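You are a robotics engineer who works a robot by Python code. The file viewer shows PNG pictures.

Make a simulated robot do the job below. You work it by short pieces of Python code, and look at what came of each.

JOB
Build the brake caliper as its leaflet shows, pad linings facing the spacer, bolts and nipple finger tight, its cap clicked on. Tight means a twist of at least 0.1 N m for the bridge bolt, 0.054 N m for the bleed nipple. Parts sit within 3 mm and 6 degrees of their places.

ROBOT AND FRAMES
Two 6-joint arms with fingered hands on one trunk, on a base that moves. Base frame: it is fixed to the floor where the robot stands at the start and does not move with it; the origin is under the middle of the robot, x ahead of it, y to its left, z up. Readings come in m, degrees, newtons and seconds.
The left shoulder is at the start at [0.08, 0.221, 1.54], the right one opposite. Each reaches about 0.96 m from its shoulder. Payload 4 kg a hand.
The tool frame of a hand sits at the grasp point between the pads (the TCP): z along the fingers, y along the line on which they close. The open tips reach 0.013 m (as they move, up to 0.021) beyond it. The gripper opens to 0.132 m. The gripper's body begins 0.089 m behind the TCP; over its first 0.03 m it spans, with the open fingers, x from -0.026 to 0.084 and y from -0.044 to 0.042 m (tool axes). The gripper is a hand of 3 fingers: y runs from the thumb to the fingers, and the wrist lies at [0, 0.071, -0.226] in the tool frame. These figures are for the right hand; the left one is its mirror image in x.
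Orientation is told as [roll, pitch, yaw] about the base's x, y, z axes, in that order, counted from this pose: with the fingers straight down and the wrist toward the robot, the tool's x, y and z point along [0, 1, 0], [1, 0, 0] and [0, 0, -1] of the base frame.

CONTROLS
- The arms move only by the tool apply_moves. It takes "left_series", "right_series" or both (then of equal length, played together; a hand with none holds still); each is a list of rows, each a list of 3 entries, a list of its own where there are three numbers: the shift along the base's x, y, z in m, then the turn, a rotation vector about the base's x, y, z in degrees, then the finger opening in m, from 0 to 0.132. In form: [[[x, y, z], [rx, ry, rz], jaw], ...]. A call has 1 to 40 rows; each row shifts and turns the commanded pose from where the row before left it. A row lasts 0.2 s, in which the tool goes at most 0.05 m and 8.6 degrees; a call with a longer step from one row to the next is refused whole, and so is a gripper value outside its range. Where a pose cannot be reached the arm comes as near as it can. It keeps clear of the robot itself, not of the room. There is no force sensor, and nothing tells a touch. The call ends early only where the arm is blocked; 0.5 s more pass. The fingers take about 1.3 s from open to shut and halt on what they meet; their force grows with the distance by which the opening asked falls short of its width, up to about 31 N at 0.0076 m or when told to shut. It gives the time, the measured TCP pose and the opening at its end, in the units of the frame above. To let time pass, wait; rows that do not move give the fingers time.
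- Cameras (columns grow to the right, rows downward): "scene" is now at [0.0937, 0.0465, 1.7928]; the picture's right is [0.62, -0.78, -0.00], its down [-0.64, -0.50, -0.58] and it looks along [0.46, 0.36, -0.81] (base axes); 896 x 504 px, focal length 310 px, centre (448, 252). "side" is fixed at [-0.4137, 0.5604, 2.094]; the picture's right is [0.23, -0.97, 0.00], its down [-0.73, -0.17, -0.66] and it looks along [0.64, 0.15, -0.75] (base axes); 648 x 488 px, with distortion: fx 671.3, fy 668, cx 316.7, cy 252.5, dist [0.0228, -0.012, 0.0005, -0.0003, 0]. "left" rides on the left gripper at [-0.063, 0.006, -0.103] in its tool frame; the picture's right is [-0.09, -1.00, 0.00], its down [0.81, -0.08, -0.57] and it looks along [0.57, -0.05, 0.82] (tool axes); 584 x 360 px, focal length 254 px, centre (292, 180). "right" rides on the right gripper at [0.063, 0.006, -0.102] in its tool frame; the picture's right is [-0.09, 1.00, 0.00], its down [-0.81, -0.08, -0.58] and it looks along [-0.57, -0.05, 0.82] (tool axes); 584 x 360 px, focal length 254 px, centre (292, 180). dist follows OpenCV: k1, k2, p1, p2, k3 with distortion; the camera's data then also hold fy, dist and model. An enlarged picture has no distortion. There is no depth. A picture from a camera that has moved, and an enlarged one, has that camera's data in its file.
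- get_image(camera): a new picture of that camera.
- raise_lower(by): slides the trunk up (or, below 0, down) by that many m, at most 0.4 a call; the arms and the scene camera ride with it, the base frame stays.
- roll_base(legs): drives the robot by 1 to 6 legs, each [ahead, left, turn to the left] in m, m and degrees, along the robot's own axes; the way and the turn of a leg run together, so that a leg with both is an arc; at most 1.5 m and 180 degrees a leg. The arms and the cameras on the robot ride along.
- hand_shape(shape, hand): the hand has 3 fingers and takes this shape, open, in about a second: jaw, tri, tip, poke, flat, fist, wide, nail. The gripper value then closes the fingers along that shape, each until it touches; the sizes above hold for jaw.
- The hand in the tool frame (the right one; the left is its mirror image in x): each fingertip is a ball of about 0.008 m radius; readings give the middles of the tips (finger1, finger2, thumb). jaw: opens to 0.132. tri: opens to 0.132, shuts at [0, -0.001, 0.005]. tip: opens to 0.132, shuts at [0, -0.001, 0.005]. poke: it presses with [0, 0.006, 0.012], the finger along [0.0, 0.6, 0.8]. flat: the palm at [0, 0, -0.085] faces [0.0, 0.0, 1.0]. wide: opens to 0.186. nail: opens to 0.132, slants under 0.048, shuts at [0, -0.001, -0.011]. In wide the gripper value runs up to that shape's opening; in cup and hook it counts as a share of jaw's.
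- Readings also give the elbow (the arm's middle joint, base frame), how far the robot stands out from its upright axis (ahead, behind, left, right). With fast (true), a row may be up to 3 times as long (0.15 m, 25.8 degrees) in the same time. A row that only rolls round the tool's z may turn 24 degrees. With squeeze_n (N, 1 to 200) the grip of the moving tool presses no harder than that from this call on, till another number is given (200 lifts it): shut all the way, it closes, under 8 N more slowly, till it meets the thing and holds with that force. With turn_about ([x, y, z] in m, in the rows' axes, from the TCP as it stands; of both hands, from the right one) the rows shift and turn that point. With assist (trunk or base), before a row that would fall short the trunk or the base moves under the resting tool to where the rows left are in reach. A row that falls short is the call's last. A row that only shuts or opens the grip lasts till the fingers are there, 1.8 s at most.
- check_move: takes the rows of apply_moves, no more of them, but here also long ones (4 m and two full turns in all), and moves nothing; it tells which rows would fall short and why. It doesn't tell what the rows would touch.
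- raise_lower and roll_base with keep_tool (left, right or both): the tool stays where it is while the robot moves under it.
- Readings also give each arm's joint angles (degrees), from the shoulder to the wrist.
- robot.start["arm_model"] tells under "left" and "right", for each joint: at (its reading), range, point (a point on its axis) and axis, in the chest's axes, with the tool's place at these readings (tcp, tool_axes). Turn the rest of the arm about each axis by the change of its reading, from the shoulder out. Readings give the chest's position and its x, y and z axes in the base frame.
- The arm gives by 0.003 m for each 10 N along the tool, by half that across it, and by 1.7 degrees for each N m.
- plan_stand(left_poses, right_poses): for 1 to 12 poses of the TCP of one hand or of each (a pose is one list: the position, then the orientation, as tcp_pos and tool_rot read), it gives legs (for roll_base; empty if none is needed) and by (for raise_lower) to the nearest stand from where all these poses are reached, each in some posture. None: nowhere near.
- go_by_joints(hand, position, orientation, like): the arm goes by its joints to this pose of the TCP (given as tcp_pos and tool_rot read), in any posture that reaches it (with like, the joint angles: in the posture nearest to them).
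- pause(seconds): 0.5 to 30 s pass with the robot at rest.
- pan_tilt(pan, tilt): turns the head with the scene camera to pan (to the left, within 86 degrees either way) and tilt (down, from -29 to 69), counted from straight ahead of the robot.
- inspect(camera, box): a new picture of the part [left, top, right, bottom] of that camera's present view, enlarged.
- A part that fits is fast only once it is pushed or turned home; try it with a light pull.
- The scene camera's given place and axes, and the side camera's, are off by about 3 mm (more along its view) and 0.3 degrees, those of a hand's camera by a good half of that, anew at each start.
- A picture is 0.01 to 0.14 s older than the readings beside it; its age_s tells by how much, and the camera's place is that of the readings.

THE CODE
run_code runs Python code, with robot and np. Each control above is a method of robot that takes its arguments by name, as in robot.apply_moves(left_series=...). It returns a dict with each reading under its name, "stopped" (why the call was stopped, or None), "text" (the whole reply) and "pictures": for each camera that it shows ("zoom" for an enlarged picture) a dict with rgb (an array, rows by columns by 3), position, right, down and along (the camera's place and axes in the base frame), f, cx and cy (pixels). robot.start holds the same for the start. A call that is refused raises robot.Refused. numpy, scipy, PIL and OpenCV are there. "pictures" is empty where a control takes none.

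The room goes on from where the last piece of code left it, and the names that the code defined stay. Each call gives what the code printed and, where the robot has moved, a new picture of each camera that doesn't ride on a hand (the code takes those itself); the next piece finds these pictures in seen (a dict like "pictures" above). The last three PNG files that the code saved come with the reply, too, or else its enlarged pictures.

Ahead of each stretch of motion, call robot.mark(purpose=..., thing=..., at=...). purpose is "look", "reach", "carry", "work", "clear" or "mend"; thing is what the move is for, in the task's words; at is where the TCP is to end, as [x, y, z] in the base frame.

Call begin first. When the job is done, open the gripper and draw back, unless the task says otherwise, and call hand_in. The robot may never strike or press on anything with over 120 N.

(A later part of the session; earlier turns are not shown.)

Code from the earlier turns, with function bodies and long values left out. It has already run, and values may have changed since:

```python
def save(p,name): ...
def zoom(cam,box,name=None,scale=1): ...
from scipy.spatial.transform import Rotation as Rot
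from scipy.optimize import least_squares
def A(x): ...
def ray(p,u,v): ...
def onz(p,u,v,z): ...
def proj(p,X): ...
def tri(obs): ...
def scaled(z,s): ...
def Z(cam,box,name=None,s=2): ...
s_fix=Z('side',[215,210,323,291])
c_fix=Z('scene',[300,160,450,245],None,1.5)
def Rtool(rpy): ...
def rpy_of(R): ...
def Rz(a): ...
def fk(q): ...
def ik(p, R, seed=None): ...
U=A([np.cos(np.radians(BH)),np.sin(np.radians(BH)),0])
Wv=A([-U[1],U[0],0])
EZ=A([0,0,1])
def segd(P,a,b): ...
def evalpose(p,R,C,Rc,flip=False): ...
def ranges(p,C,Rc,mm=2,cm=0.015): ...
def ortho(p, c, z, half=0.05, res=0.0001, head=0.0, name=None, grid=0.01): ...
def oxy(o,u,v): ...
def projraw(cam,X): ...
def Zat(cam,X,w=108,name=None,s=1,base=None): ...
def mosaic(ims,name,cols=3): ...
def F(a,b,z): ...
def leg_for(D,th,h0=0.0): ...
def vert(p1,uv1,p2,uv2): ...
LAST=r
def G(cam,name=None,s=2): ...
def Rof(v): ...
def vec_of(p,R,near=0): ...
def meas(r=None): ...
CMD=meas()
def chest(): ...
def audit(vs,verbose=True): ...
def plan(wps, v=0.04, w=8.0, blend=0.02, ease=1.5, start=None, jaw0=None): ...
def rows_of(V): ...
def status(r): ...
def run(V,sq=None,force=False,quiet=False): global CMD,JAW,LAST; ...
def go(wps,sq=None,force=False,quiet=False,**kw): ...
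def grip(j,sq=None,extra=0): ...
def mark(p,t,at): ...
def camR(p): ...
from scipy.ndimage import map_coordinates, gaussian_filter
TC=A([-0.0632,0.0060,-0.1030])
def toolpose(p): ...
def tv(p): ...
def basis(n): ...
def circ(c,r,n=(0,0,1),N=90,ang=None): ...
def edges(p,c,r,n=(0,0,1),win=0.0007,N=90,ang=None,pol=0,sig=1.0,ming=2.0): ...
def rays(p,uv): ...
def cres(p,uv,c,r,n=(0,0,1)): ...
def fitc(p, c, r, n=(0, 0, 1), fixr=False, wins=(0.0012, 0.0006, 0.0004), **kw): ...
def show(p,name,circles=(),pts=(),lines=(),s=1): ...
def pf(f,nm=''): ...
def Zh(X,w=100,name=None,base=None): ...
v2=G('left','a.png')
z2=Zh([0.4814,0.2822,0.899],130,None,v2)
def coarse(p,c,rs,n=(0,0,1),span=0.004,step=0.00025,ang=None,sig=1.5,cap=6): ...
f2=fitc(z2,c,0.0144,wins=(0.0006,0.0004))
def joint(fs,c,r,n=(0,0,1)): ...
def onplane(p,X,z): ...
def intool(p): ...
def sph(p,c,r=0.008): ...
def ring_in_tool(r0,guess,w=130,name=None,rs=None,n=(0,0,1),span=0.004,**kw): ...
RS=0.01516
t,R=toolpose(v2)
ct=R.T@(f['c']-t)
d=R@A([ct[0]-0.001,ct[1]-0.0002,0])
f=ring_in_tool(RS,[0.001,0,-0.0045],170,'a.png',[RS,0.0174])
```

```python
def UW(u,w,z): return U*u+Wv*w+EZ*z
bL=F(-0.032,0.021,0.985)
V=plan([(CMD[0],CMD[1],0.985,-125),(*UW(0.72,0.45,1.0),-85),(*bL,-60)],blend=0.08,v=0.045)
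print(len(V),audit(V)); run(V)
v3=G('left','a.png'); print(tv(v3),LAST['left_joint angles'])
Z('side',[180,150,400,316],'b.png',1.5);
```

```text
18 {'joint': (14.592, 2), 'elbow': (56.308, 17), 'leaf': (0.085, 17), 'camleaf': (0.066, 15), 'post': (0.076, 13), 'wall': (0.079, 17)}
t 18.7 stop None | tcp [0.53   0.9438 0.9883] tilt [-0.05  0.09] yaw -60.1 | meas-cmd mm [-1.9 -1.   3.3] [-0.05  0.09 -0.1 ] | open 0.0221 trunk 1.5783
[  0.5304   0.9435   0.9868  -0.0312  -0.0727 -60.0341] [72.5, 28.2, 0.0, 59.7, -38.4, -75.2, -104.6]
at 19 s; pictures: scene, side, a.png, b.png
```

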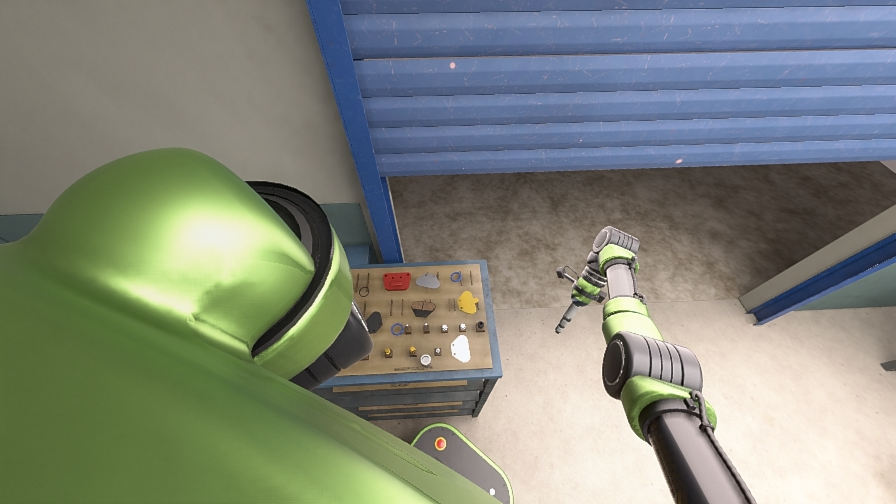

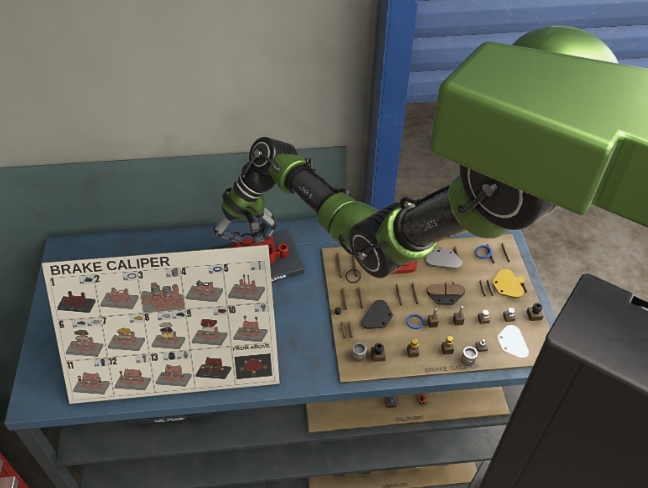

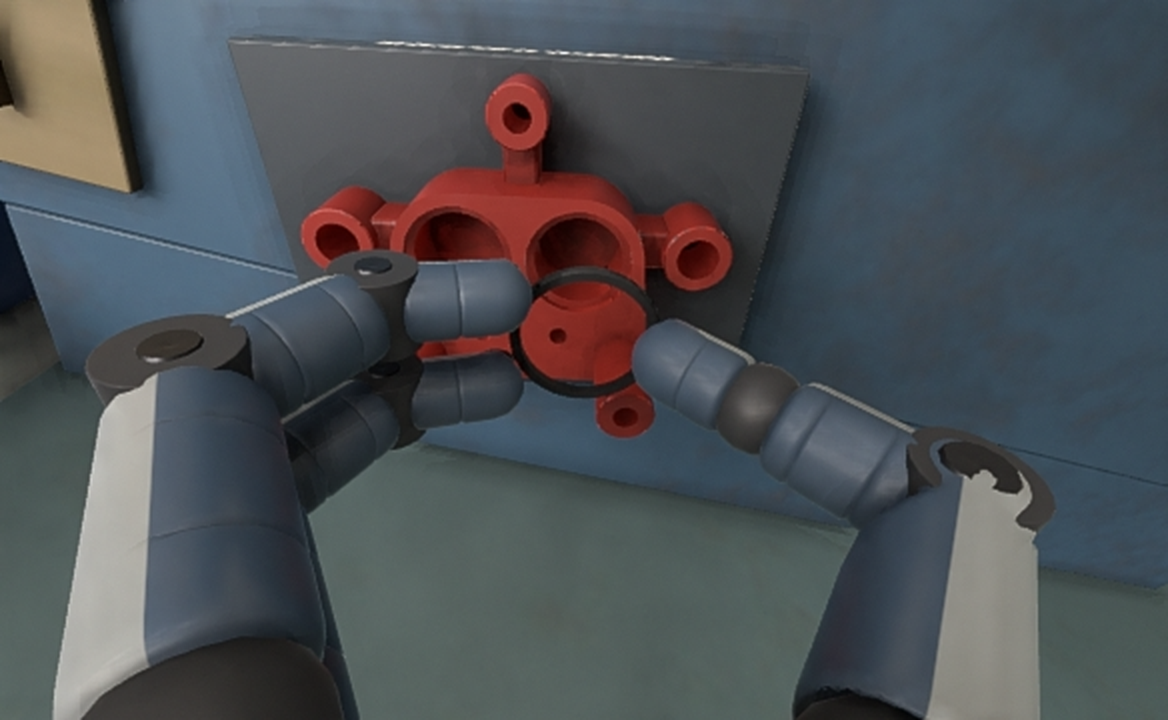

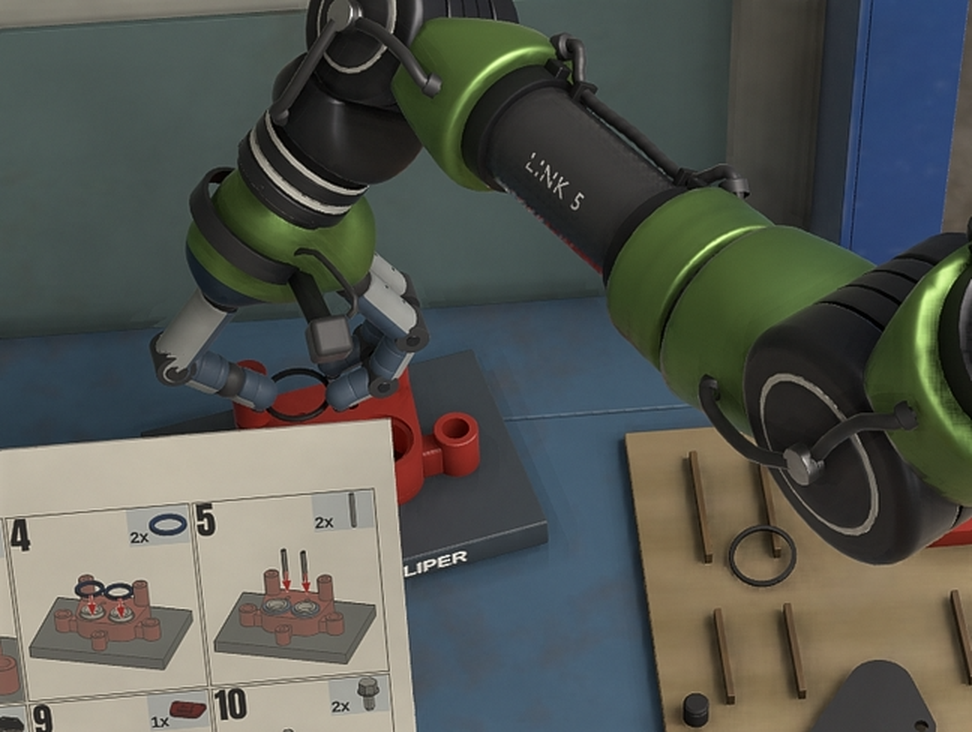

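```python
def tiles(boxes): return [Z('left',b,None,1) for b in boxes]
def boxat(u,v,w=100): h=w*360/584; l=min(max(u-w/2,0),584-w); t=min(max(v-h/2,0),360-h); return [l,t,l+w,t+h]
V3={k:Z('left',boxat(u/2,v/2,w),None,1) for k,(u,v,w) in dict(nip=(516,115,100),earL=(698,260,100),earR=(335,240,100),boreL=(581,258,110),boreR=(455,247,110),pinL=(575,335,130),postL=(625,416,100)).items()}
mosaic([z['rgb'] for z in V3.values()],'a.png',3)
```

```text
at 19 s; pictures: a.png
```

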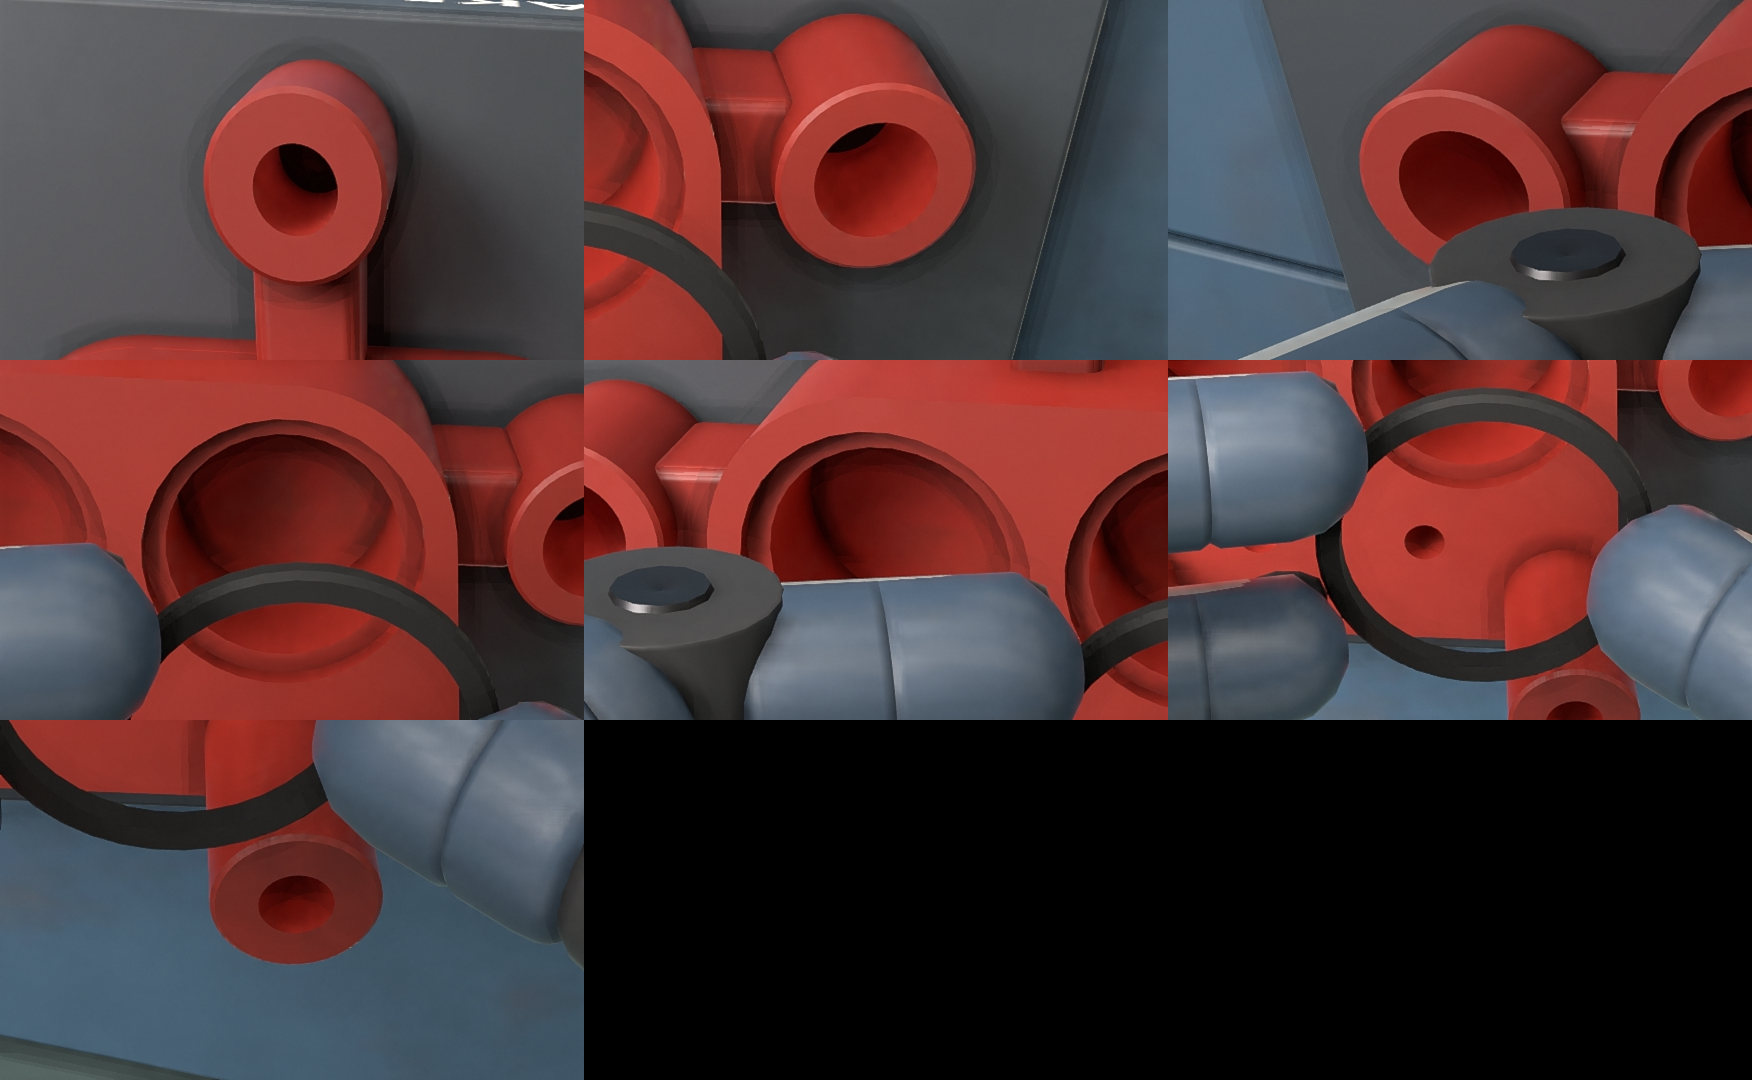

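```python
OBS={'v3':{},'scene':{},'side':{}}; ims=[]
for k,uv,z,r in [('nip',(295,190),.924,.0037),('earL',(876-584,180),.926,.0065),('earR',(1464-1168,185),.926,.0065),('boreL',(283,551-360),.930,.018),('boreR',(885-584,560-360),.930,.018),('pinL',(1425-1168,542-360),.930,.003),('postL',(296,905-720),.963,.0037)]:
    p=V3[k]; c=coarse(p,onz(p,*uv,z),[r],span=0.0015); f=fitc(p,c,r,wins=(0.0008,0.0005,0.0003),ming=0.8); pf(f,k); OBS['v3'][k]=f
    ims.append(show(p,None,[(f['c'],f['r'])]))
mosaic(ims,'a.png',3)
cs=[]
for k,uv,z,r in [('boreL',(347,286),.939,.018),('boreR',(441,292),.939,.018),('earL',(263,287),.935,.0065),('earR',(534,305),.935,.0065),('nip',(371,368),.933,.0037),('postL',(318,166),.9716,.0037),('postR',(485,178),.9716,.0037),('pinL',(385,241),.939,.003),('pinR',(445,246),.939,.003)]:
    p=c_fix; c=coarse(p,onz(p,*uv,z),[r],span=0.001); f=fitc(p,c,r,wins=(0.001,0.0007),ming=0.8,N=60); pf(f,k); OBS['scene'][k]=f; cs.append((f['c'],f['r']))
show(c_fix,'b.png',cs); cs=[]
for k,uv,z,r in [('earR',(817,446),.935,.0065),('postL',(248,296),.9716,.0037),('postR',(627,201),.9716,.0037),('pinL',(396,417),.939,.003),('pinR',(534,382),.939,.003)]:
    p=s_fix; c=coarse(p,onz(p,*uv,z),[r],span=0.001); f=fitc(p,c,r,wins=(0.001,0.0007),ming=0.8,N=60); pf(f,k); OBS['side'][k]=f
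```

```text
nip [0.5135 0.907  0.924 ] r 4.33 mm 87 87 sd 0.015
earL [0.5156 0.9805 0.926 ] r 6.64 mm 43 55 sd 0.073
earR [0.5819 0.8774 0.926 ] r 7.32 mm 65 65 sd 0.019
boreL [0.5394 0.9476 0.93  ] r 18.17 mm 81 82 sd 0.044
boreR [0.5613 0.9133 0.93  ] r 18.20 mm 54 59 sd 0.043
pinL [0.5672 0.9576 0.93  ] r 3.34 mm 89 89 sd 0.025
postL [0.5623 0.9828 0.963 ] r 3.94 mm 38 56 sd 0.068
boreL [0.5339 0.9454 0.939 ] r 18.08 mm 44 57 sd 0.067
boreR [0.5558 0.9111 0.939 ] r 18.12 mm 42 58 sd 0.070
earL [0.5101 0.979  0.935 ] r 7.23 mm 55 60 sd 0.062
earR [0.5762 0.8755 0.935 ] r 7.21 mm 56 60 sd 0.062
nip [0.5081 0.9046 0.933 ] r 4.25 mm 55 60 sd 0.061
postL [0.5572 0.9811 0.9716] r 4.25 mm 59 60 sd 0.054
postR [0.5978 0.9176 0.9716] r 4.27 mm 58 60 sd 0.062
pinL [0.5616 0.9554 0.939 ] r 3.27 mm 53 60 sd 0.066
pinR [0.5765 0.9321 0.939 ] r 3.25 mm 56 60 sd 0.049
earR [0.5784 0.8768 0.935 ] r 7.30 mm 60 60 sd 0.036
postL [0.5595 0.9824 0.9716] r 4.31 mm 60 60 sd 0.038
postR [0.6002 0.9189 0.9716] r 4.31 mm 60 60 sd 0.043
pinL [0.5637 0.9569 0.939 ] r 3.35 mm 60 60 sd 0.043
pinR [0.5787 0.9335 0.939 ] r 3.32 mm 60 60 sd 0.034
at 19 s; pictures: a.png, b.png
```

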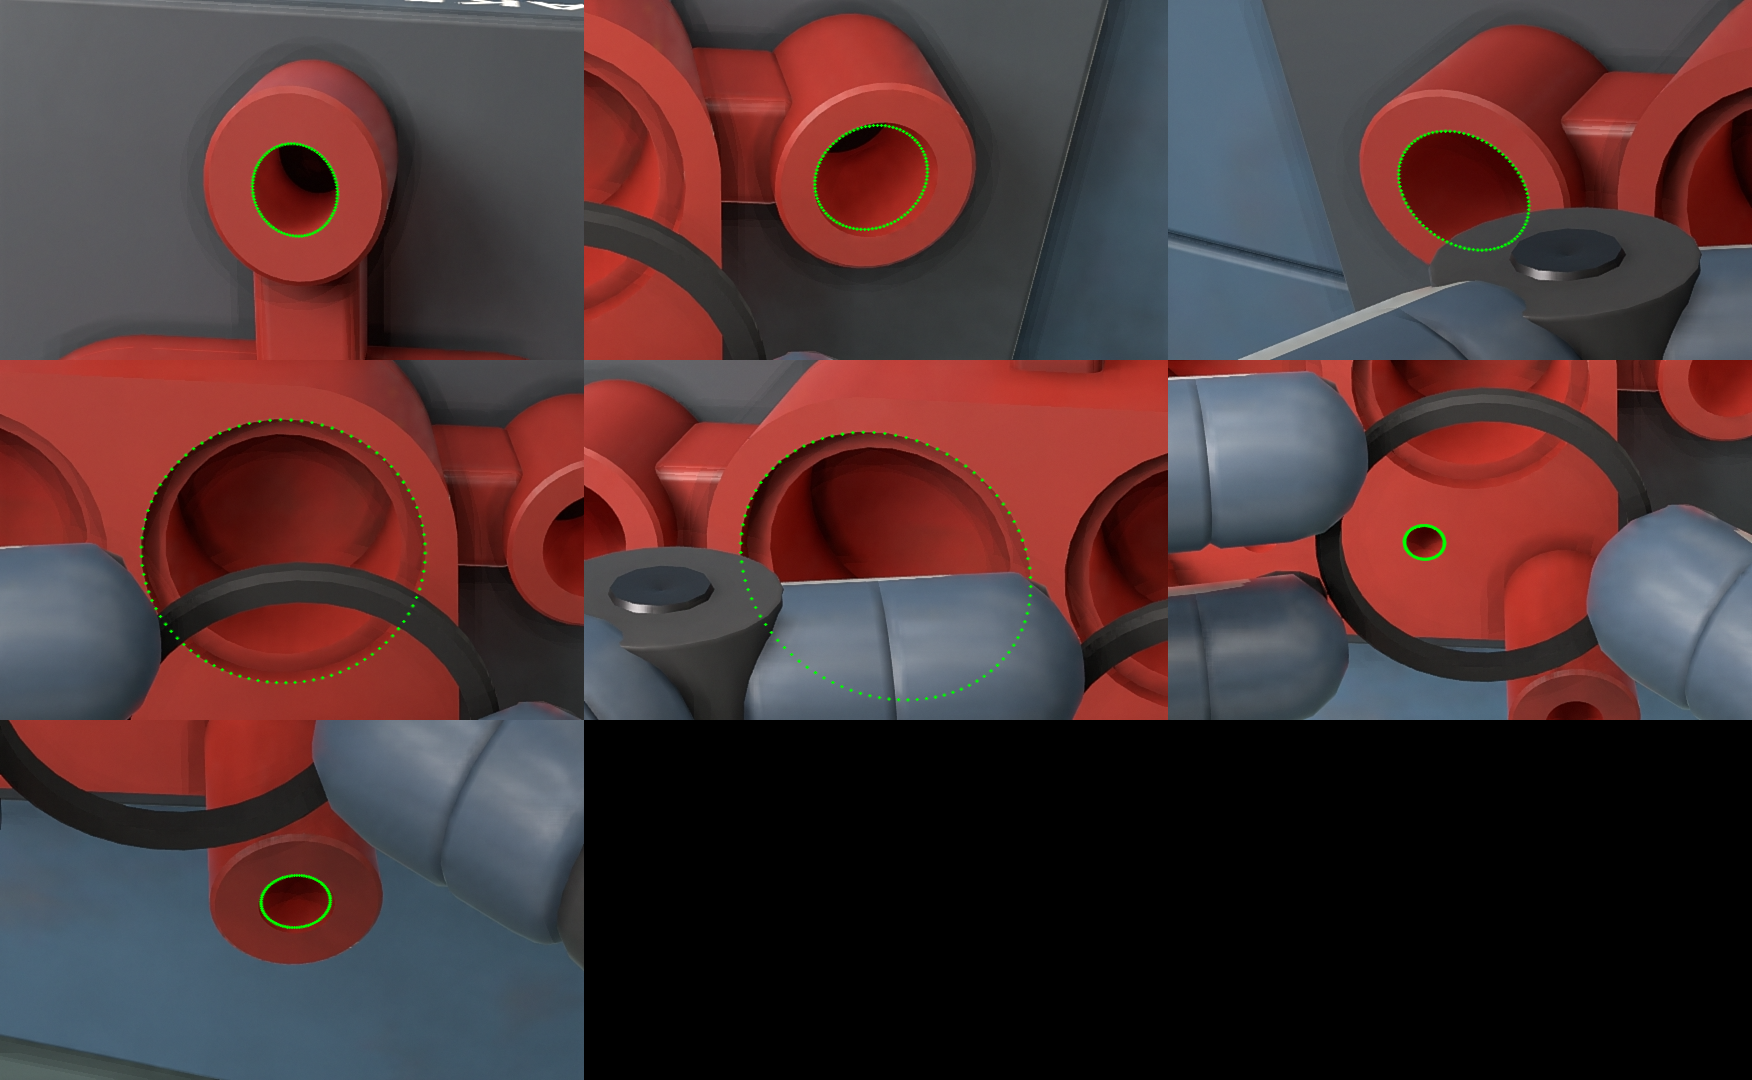

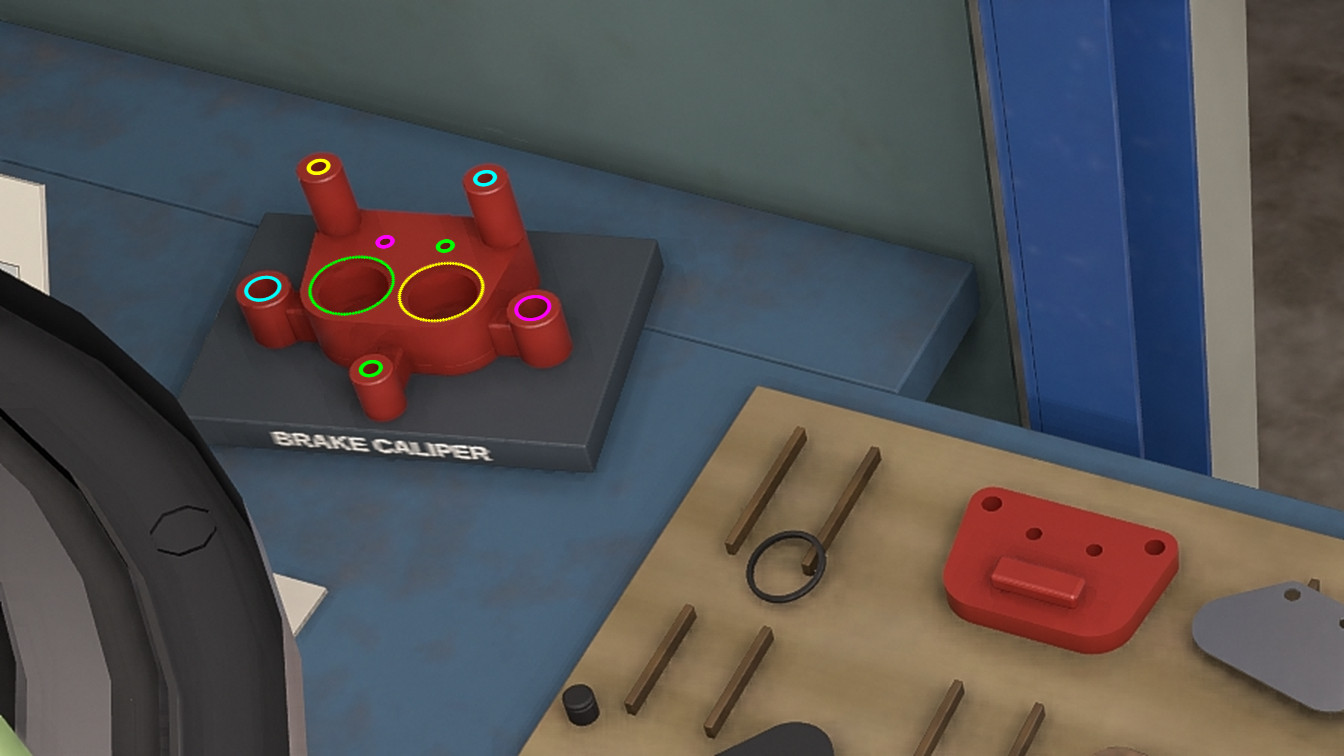

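```python
for k,uv,z,r in [('earL',(876-584,180),.926,.0073),('postL',(296,905-720),.963,.0043)]:
    p=V3[k]; c=coarse(p,onz(p,*uv,z),[r],span=0.001); f=fitc(p,c,r,wins=(0.0005,0.0003),ming=0.8); pf(f,k); OBS['v3'][k]=f
MN=['bb','rg','ap','bp','rp','aq','bq','hq','rq','he','re','an','hn','rn']
M=dict(bb=.0205,rg=.0183,ap=.0297,bp=.014,rp=.0033,aq=.04,bq=.038,hq=.033,rq=.0043,he=-.004,re=.0073,an=-.044,hn=-.006,rn=.0043,be=.062)
def feats(M):
    return dict(boreL=([0,M['bb'],0],M['rg']),boreR=([0,-M['bb'],0],M['rg']),pinL=([M['ap'],M['bp'],0],M['rp']),pinR=([M['ap'],-M['bp'],0],M['rp']),
      postL=([M['aq'],M['bq'],M['hq']],M['rq']),postR=([M['aq'],-M['bq'],M['hq']],M['rq']),earL=([0,M['be'],M['he']],M['re']),earR=([0,-M['be'],M['he']],M['re']),nip=([M['an'],0,M['hn']],M['rn']))
def Rfx(x): return Rot.from_rotvec(np.radians([x[3],x[4],0])).as_matrix()@Rz(x[5])
def fres(obs,x,FT):
    R=Rfx(x); out=[]
    for k,f in obs.items():
        c,r=FT[k]; out.append(cres(f['p'],f['uv'],x[:3]+R@A(c),r,R[:,2])*1e3/max(f['sd'],0.03)/3)
    return np.concatenate(out)
def BA(OBS,X0):
    names=list(OBS)
    def fun(x):
        m=dict(M); m.update(zip(MN,x[:len(MN)])); FT=feats(m); o=[]
        for i,n in enumerate(names):
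            xx=x[len(MN)+6*i:][:6]; o+= [fres(OBS[n],xx,FT),xx[3:5]/0.25]
        return np.concatenate(o)
    x0=np.r_[[M[k] for k in MN],np.concatenate([X0[n] for n in names])]
    s=least_squares(fun,x0,x_scale=np.r_[[1e-3]*len(MN),[1e-3,1e-3,1e-3,.5,.5,.5]*len(names)],loss='soft_l1')
    M.update(zip(MN,s.x[:len(MN)])); print({k:round(v*1e3,2) for k,v in M.items()},np.std(s.fun))
    for i,n in enumerate(names): X0[n]=s.x[len(MN)+6*i:][:6]; print(n,X0[n])
X0={'v3':A([0.55,0.93,0.93,0,0,32.6]),'scene':A([0.545,0.928,0.939,0,0,32.6]),'side':A([0.547,0.93,0.939,0,0,32.6])}
BA(OBS,X0)
```

```text
earL [0.5156 0.9813 0.926 ] r 7.31 mm 90 90 sd 0.017
postL [0.5626 0.9831 0.963 ] r 4.35 mm 90 90 sd 0.019
{'bb': np.float64(20.23), 'rg': np.float64(18.05), 'ap': np.float64(29.76), 'bp': np.float64(13.97), 'rp': np.float64(3.38), 'aq': np.float64(38.76), 'bq': np.float64(37.85), 'hq': np.float64(33.2), 'rq': np.float64(4.4), 'he': np.float64(-6.29), 're': np.float64(7.44), 'an': np.float64(-42.2), 'hn': np.float64(-9.27), 'rn': np.float64(4.37), 'be': 62.0} 1.8584088061991444
v3 [ 0.5495  0.9298  0.931  -1.1013  1.3624 32.4909]
scene [ 0.5473  0.9342  0.9341 -1.0664  1.7438 32.5531]
side [ 0.5503  0.9308  0.9351 -1.0042  1.5869 32.6856]
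at 19 s; pictures: none, as the robot has not moved
```

```python
M['ae']=0.0; MN.append('ae')
def feats(M):
    return dict(boreL=([0,M['bb'],0],M['rg']),boreR=([0,-M['bb'],0],M['rg']),pinL=([M['ap'],M['bp'],0],M['rp']),pinR=([M['ap'],-M['bp'],0],M['rp']),
      postL=([M['aq'],M['bq'],M['hq']],M['rq']),postR=([M['aq'],-M['bq'],M['hq']],M['rq']),earL=([M['ae'],M['be'],M['he']],M['re']),earR=([M['ae'],-M['be'],M['he']],M['re']),nip=([M['an'],0,M['hn']],M['rn']))
BA(OBS,X0)
for n in OBS:
    print(n,{k:round(float(np.sqrt(np.mean(fres({k:f},X0[n],feats(M))**2))*3*max(f['sd'],.03)),3) for k,f in OBS[n].items()})
```

```text
{'bb': np.float64(20.5), 'rg': np.float64(18.28), 'ap': np.float64(28.97), 'bp': np.float64(14.0), 'rp': np.float64(3.35), 'aq': np.float64(38.97), 'bq': np.float64(38.0), 'hq': np.float64(33.23), 'rq': np.float64(4.35), 'he': np.float64(-4.04), 're': np.float64(7.35), 'an': np.float64(-43.91), 'hn': np.float64(-6.23), 'rn': np.float64(4.36), 'be': 62.0, 'ae': np.float64(-1.97)} 0.39565468587298486
v3 [ 0.5508  0.9306  0.9289 -0.0068 -0.2523 32.4917]
scene [ 0.5496  0.9376  0.93    0.101   0.0158 32.6581]
side [ 0.5546  0.9327  0.9297 -0.0051 -0.2039 32.5028]
v3 {'nip': 0.02, 'earL': 0.024, 'earR': 0.019, 'boreL': 0.041, 'boreR': 0.054, 'pinL': 0.029, 'postL': 0.028}
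scene {'boreL': 0.081, 'boreR': 0.095, 'earL': 0.093, 'earR': 0.088, 'nip': 0.093, 'postL': 0.081, 'postR': 0.079, 'pinL': 0.092, 'pinR': 0.087}
side {'earR': 0.042, 'postL': 0.041, 'postR': 0.059, 'pinL': 0.057, 'pinR': 0.038}
at 19 s; pictures: none, as the robot has not moved
```

```python
M.update(bb=.0205,rg=.0183,ap=.029,bp=.014,rp=.00335,aq=.039,bq=.038,hq=.0332,rq=.00435,he=-.004,re=.00735,an=-.044,hn=-.0062,rn=.00436,ae=-.002)
FT=feats(M); FX=A([0.5508,0.9306,0.9289,0,0,32.5]); FH=32.5
def F(a,b,z): return FX[:3]+Rz(FH)@A([a,b,z])
def ztile(X,rad,base,margin=1.5):
    u,v=proj(base,X); d=(A(X)-base['position'])@base['along']; w=max(98,rad*margin*2/d*base['f']*584/360)
    if not(-10<u<594 and -10<v<370): return None
    return Z('left',boxat(u,v,min(w,584)),None,1)
def locate(keys,name=None,FTx=None,x0=None,span=0.004,verbose=True):
    # fixture pose in the camera's reported world frame; returns also the tool pose in the fixture frame
    ft=dict(FT); ft.update(FTx or {}); b=G('left'); x=(FX if x0 is None else x0).copy(); R=Rfx(x); T={}
    for k in keys:
        z=ztile(x[:3]+R@A(ft[k][0]),ft[k][1]+0.003,b)
        if z is not None: T[k]=z
    # joint coarse search over a 3D shift
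    best=None; gs={}
    for k,p in T.items():
        im=np.log(gaussian_filter(p['rgb'].astype(float),(2.5,2.5,0))+12)*100; gs[k]=np.gradient(im,axis=(0,1))
    def score(D):
        tot=np.zeros(len(D))
        for k,p in T.items():
            c=x[:3]+R@A(ft[k][0]); X=circ(c,ft[k][1],N=40); d=proj(p,circ(c,ft[k][1]+1e-4,N=40))-proj(p,X); d/=np.linalg.norm(d,axis=1)[:,None]
            u=proj(p,X[None]+D[:,None]); ins=(u[...,0]>0)&(u[...,0]<583)&(u[...,1]>0)&(u[...,1]<359)
            ui=np.clip(np.round(u[...,0]).astype(int),0,583); vi=np.clip(np.round(u[...,1]).astype(int),0,359); gy,gx=gs[k]
            tot+=(np.minimum(np.linalg.norm(gx[vi,ui]*d[:,0,None]+gy[vi,ui]*d[:,1,None],axis=-1),3)*ins).sum(1)
        return tot
    g=np.arange(-span,span+1e-9,0.0004); D=np.stack(np.meshgrid(g,g,g[::2]),-1).reshape(-1,3); x[:3]+=D[score(D).argmax()]
    for w in (0.0008,0.0004,0.0003):
        R=Rfx(x); obs={}
        for k,p in T.items():
            uv=edges(p,x[:3]+R@A(ft[k][0]),ft[k][1],R[:,2],win=w,ming=0.8)
            if len(uv)>=12: obs[k]=dict(p=p,uv=uv,sd=0.03)
        s=least_squares(lambda y:np.r_[fres(obs,y,ft),y[3:5]/0.15,(y[5]-FH)/0.2],x,x_scale=[1e-3]*3+[.5]*3,loss='cauchy'); x=s.x
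    R=Rfx(x); t,Rt=toolpose(b)
    info={k:(int((np.abs(fres({k:f},x,ft))<1.3).sum()),round(float(np.median(np.abs(fres({k:f},x,ft))))*0.09,3)) for k,f in obs.items()}
    L=dict(x=x,p=R.T@(t-x[:3]),R=R.T@Rt,obs=obs,T=T,b=b,Rf=R,cmd=CMD.copy())
    vv=vec_of(L['p'],L['R'],CMD[5]-FH)
    if verbose: print('fix',x,'\n tool in fixture mm',(vv[:3]*1e3).round(2),vv[3:].round(2),info)
    if name: mosaic([show(p,None,[(x[:3]+R@A(ft[k][0]),ft[k][1],R[:,2])]) for k,p in T.items()],name,3 if len(T)>4 else 2)
    return L
def ringpose(guess,rs,w=130,name=None,dz=None,n0=(0,0,1),free_tilt=True,z=None,span=0.003):
    # circles rs (concentric, same plane unless dz) in the tool frame
    if z is None: z=intool(Zat('left',guess,w,None,1,intool(G('left'))))
    dz=dz or [0]*len(rs); c=coarse(z,guess,[r for r,d in zip(rs,dz) if d==0],n0,span=span); x=np.r_[c,n0[0]/n0[2],n0[1]/n0[2]]
    def nn(x): n=A([x[3],x[4],1]); return n/np.linalg.norm(n)
    for w_ in (0.0007,0.0004,0.0003):
        E=[edges(z,x[:3]+nn(x)*d,r,nn(x),win=w_,ming=0.8) for r,d in zip(rs,dz)]
        s=least_squares(lambda y:np.concatenate([cres(z,e,y[:3]+nn(y)*d,r,nn(y))*1e3/0.06 for e,r,d in zip(E,rs,dz) if len(e)]+[(y[3:5]-A(n0[:2])/n0[2])/(0.1 if free_tilt else 1e-4)]),x,x_scale=[1e-3]*3+[.01]*2,loss='cauchy'); x=s.x
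    print('ring in tool mm',(x[:3]*1e3).round(2),'tilt deg',np.degrees(x[3:5]).round(2),'inl',int((np.abs(s.fun)<1.5).sum()),'/',len(s.fun))
    if name: show(scaled(z,2),name,[(x[:3]+nn(x)*d,r,nn(x)) for r,d in zip(rs,dz)])
    return x[:3],nn(x)
L=locate(['nip','earL','earR','boreL','boreR','pinL','postL'])
rc,rn=ringpose([0,0,-0.0045],[RS],name='a.png')
```

```text
fix [ 0.5508  0.9306  0.9289 -0.0085 -0.2598 32.4981] 
 tool in fixture mm [-10.11  21.71  58.07] [  0.08   0.17 -92.53] {'nip': (87, 0.038), 'earL': (90, 0.019), 'earR': (65, 0.014), 'boreL': (75, 0.035), 'boreR': (50, 0.052), 'pinL': (90, 0.027), 'postL': (90, 0.02)}
ring in tool mm [-0.39 -0.35 -2.46] tilt deg [1.45 1.47] inl 50 / 59
at 19 s; pictures: a.png
```

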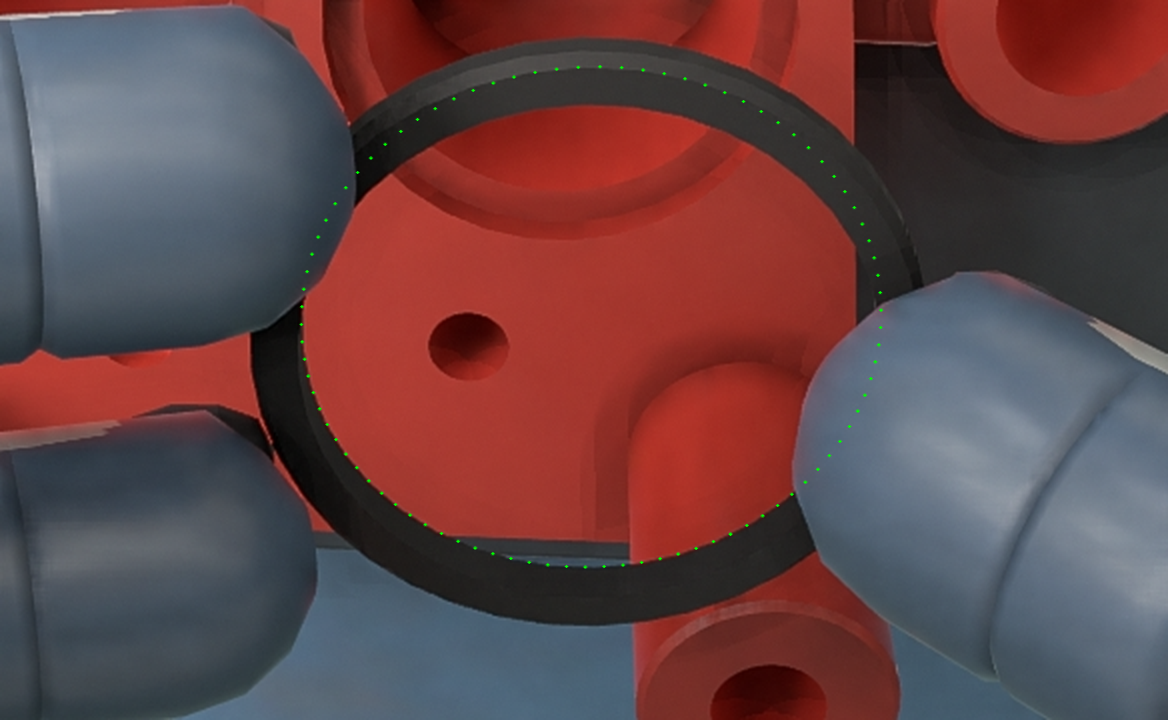

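```python
def arcs_fit(z,x0,arcs,free_tilt=True,wins=(0.0008,0.0004,0.0003),name=None,sgn=1,extra=None,ming=0.8):
    # arcs: (r,dz,a0,a1); x0=[cx,cy,cz,nx,ny]
    x=A(x0).copy()
    def nn(x): n=A([x[3],x[4],1]); return n/np.linalg.norm(n)
    for w_ in wins:
        E=[edges(z,x[:3]+nn(x)*d,r,nn(x),win=w_,ming=ming,ang=np.arange(a0,a1,3.)) for r,d,a0,a1 in arcs]
        s=least_squares(lambda y:np.concatenate([cres(z,e,y[:3]+nn(y)*a[1],a[0],nn(y))*1e3/0.06 for e,a in zip(E,arcs) if len(e)]+[(y[3:5]-A(x0[3:5]))/(0.1 if free_tilt else 1e-4)]+([extra(y)] if extra else [])),x,x_scale=[1e-3]*3+[.01]*2,loss='cauchy'); x=s.x
    print('centre mm',(x[:3]*1e3).round(2),'tilt deg',np.degrees(x[3:5]).round(2),'inl',int((np.abs(s.fun)<1.5).sum()),'/',len(s.fun))
    if name: show(scaled(z,2),name,[(x[:3]+nn(x)*d,r,nn(x),0,np.arange(a0,a1,3.)) for r,d,a0,a1 in arcs])
    return x
z2t=intool(z2); x=arcs_fit(z2t,[0.0022,0.0006,0.0294,0,0],[(RS,0,0,360)],free_tilt=False)
for nm,r,d,a0,a1 in [('outer top far',.01735,0,-60,60),('inner bottom far',RS,.0024,-60,60),('outer bottom near',.0176,.0024,120,240)]:
    e=edges(z2t,x[:3]+[0,0,d],r,win=0.0006,ang=np.arange(a0,a1,3.)); rs_=cres(z2t,e,x[:3]+[0,0,d],r)*1e3; print(nm,np.median(rs_).round(3),rs_[::5].round(2))
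```

```text
centre mm [ 2.19  0.57 29.38] tilt deg [-0.  0.] inl 114 / 119
outer top far 0.086 [0.17 0.1  0.04 0.1  0.1  0.05 0.13 0.15]
inner bottom far -0.136 [-0.09 -0.13 -0.18 -0.13 -0.18 -0.16 -0.14 -0.12]
outer bottom near 0.064 [0.1  0.06 0.02 0.03 0.01 0.02 0.13 0.1 ]
at 19 s; pictures: none, as the robot has not moved
```

```python
SEAL=[(RS,0,110,250),(.01745,0,-70,70),(RS,.0026,-65,65),(.0177,.0026,115,245)]
def held(guess,w=130): return intool(Zat('left',guess,w,None,1,intool(G('left'))))
xs=arcs_fit(held([0,0,-0.0045]),[0,0,-0.0048,0,0],SEAL,wins=(0.001,0.0005,0.0003),name='a.png')
def delta(L,pt_tool,target):
    # base-frame shift that brings the tool point to the fixture point
    return L['Rf']@(A(target)-(L['p']+L['R']@A(pt_tool)))
print(delta(L,xs[:3],[0,.0205,0.0106]))
```

```text
centre mm [ 1.03 -0.38 -3.51] tilt deg [0.26 0.89] inl 123 / 166
[ 0.0087  0.0036 -0.0509]
at 19 s; pictures: a.png
```

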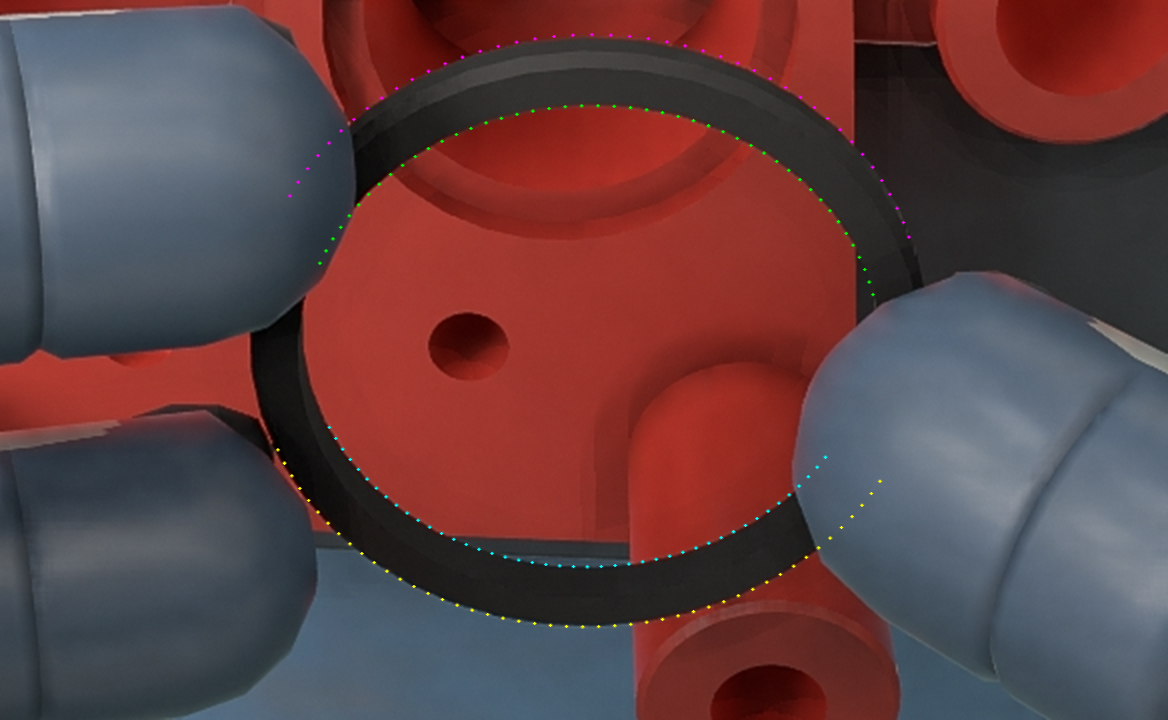

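```python
def mv(d,dyaw=0,jaw=None,via=None,**kw):
    w=[]
    if via is not None: w.append((*(CMD[:3]+A(via)),CMD[5]+dyaw))
    w.append((*(CMD[:3]+A(d)),CMD[5]+dyaw,jaw)); return go(w,**kw)
d=delta(L,xs[:3],[0,.0205,0.0026+0.007]); mv(d,via=[d[0],d[1],d[2]*0.5],v=0.02,blend=0.015)
L=locate(['nip','earL','earR','boreL','boreR','pinL','postL'],'b.png')
xs=arcs_fit(held([0,0,-0.0045],150),xs,SEAL,wins=(0.0005,0.0003),name='a.png')
print(delta(L,xs[:3],[0,.0205,0.0026])*1e3)
```

```text
t 20.4 stop None | tcp [0.5385 0.9494 0.9357] tilt [ 0.14 -0.04] yaw -60.1 | meas-cmd mm [-2.1  1.   2.6] [ 0.14 -0.04 -0.1 ] | open 0.0221 trunk 1.5783
fix [ 0.5505  0.9301  0.9293 -0.0959 -0.1808 32.4523] 
 tool in fixture mm [ 0.05 21.26  6.37] [  0.21  -0.01 -92.44] {'nip': (86, 0.035), 'earL': (90, 0.021), 'earR': (65, 0.014), 'boreL': (46, 0.057), 'boreR': (26, 0.06), 'pinL': (82, 0.035), 'postL': (90, 0.019)}
centre mm [ 1.11 -0.41 -3.46] tilt deg [0.15 0.96] inl 145 / 170
[-0.3692 -1.5821 -7.2291]
at 20 s; pictures: scene, side, b.png, a.png
```

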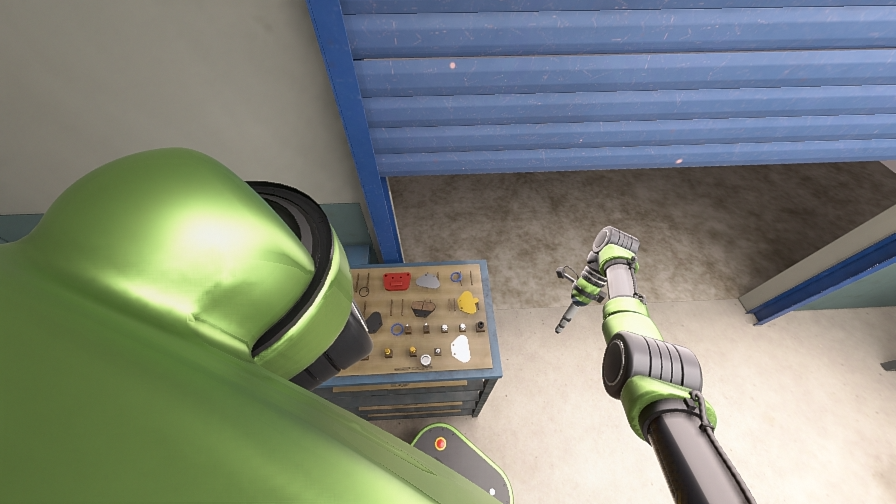

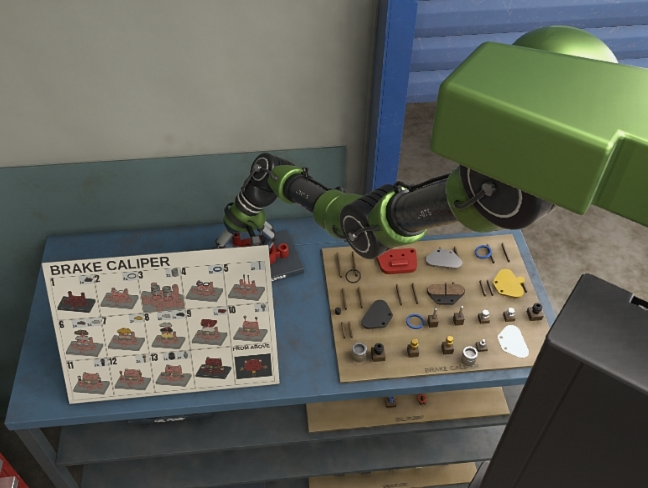

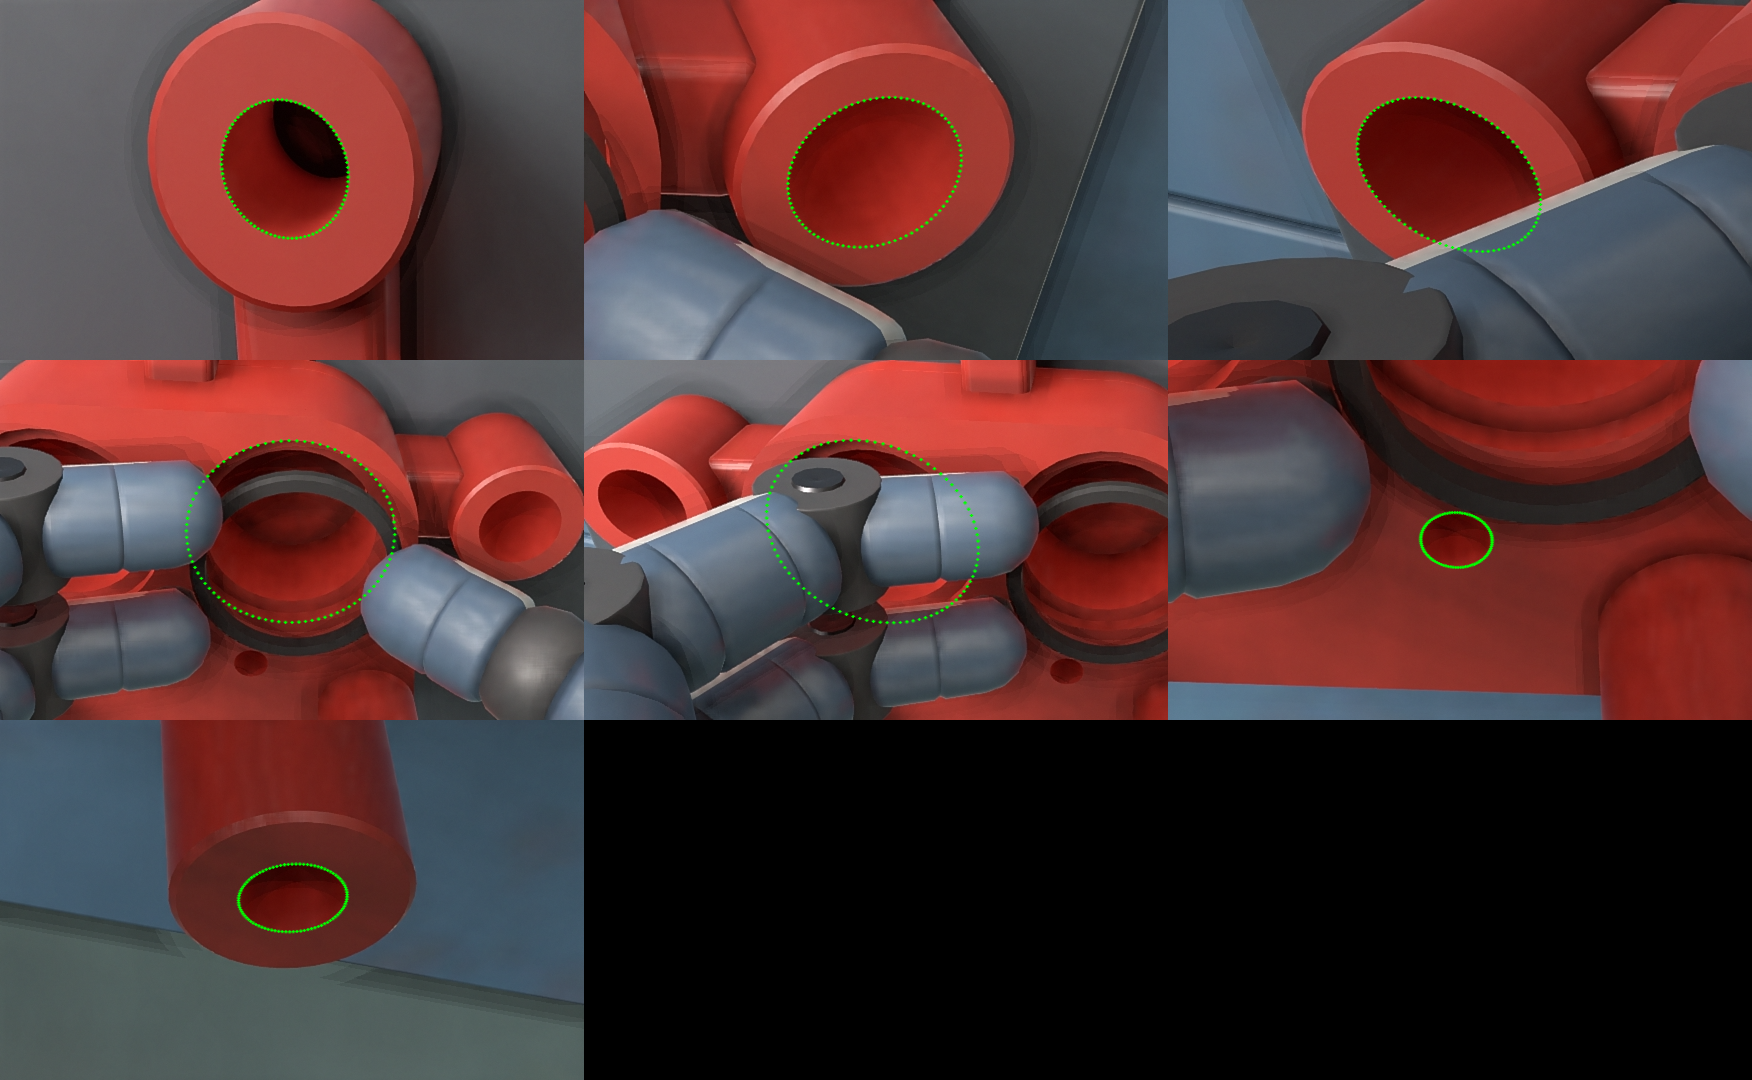

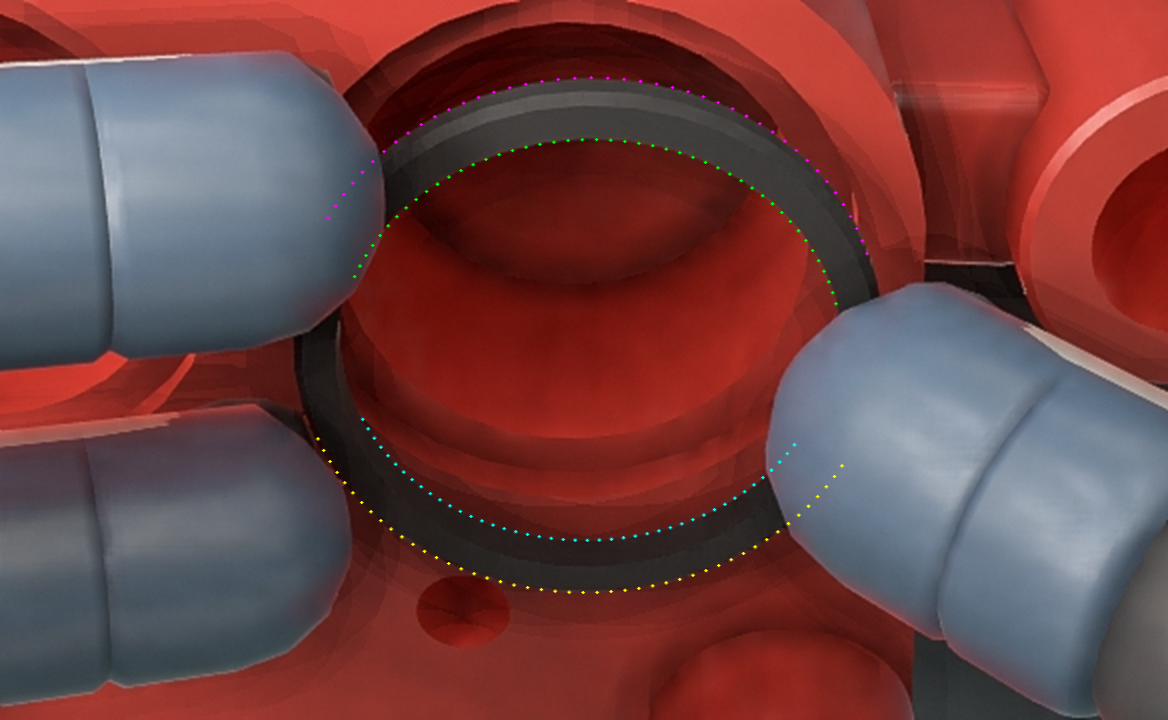

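```python
d=delta(L,xs[:3],[0,.0205,0.0026+0.0006]); mv(d,via=[d[0],d[1],d[2]*0.4],v=0.004,blend=0.002)
L=locate(['nip','earL','earR','pinL','postL'])
xs=arcs_fit(held([0,0,-0.0045],150),xs,SEAL,wins=(0.0004,0.0003),name='a.png')
print(delta(L,xs[:3],[0,.0205,0.0026])*1e3)
```

```text
t 21.4 stop None | tcp [0.5393 0.9467 0.93  ] tilt [ 0.14 -0.04] yaw -60.1 | meas-cmd mm [-1.  -0.1  3.6] [ 0.14 -0.04 -0.1 ] | open 0.0221 trunk 1.5783
fix [ 0.5512  0.9314  0.9282 -0.2238 -0.1255 32.3417] 
 tool in fixture mm [-0.84 19.92 -0.11] [  0.19  -0.06 -92.43] {'nip': (88, 0.029), 'earL': (90, 0.023), 'earR': (51, 0.025), 'pinL': (90, 0.031), 'postL': (90, 0.024)}
centre mm [ 1.11 -0.42 -3.45] tilt deg [0.08 0.9 ] inl 139 / 166
[-0.3577  0.0336 -0.7452]
at 21 s; pictures: scene, side, a.png
```

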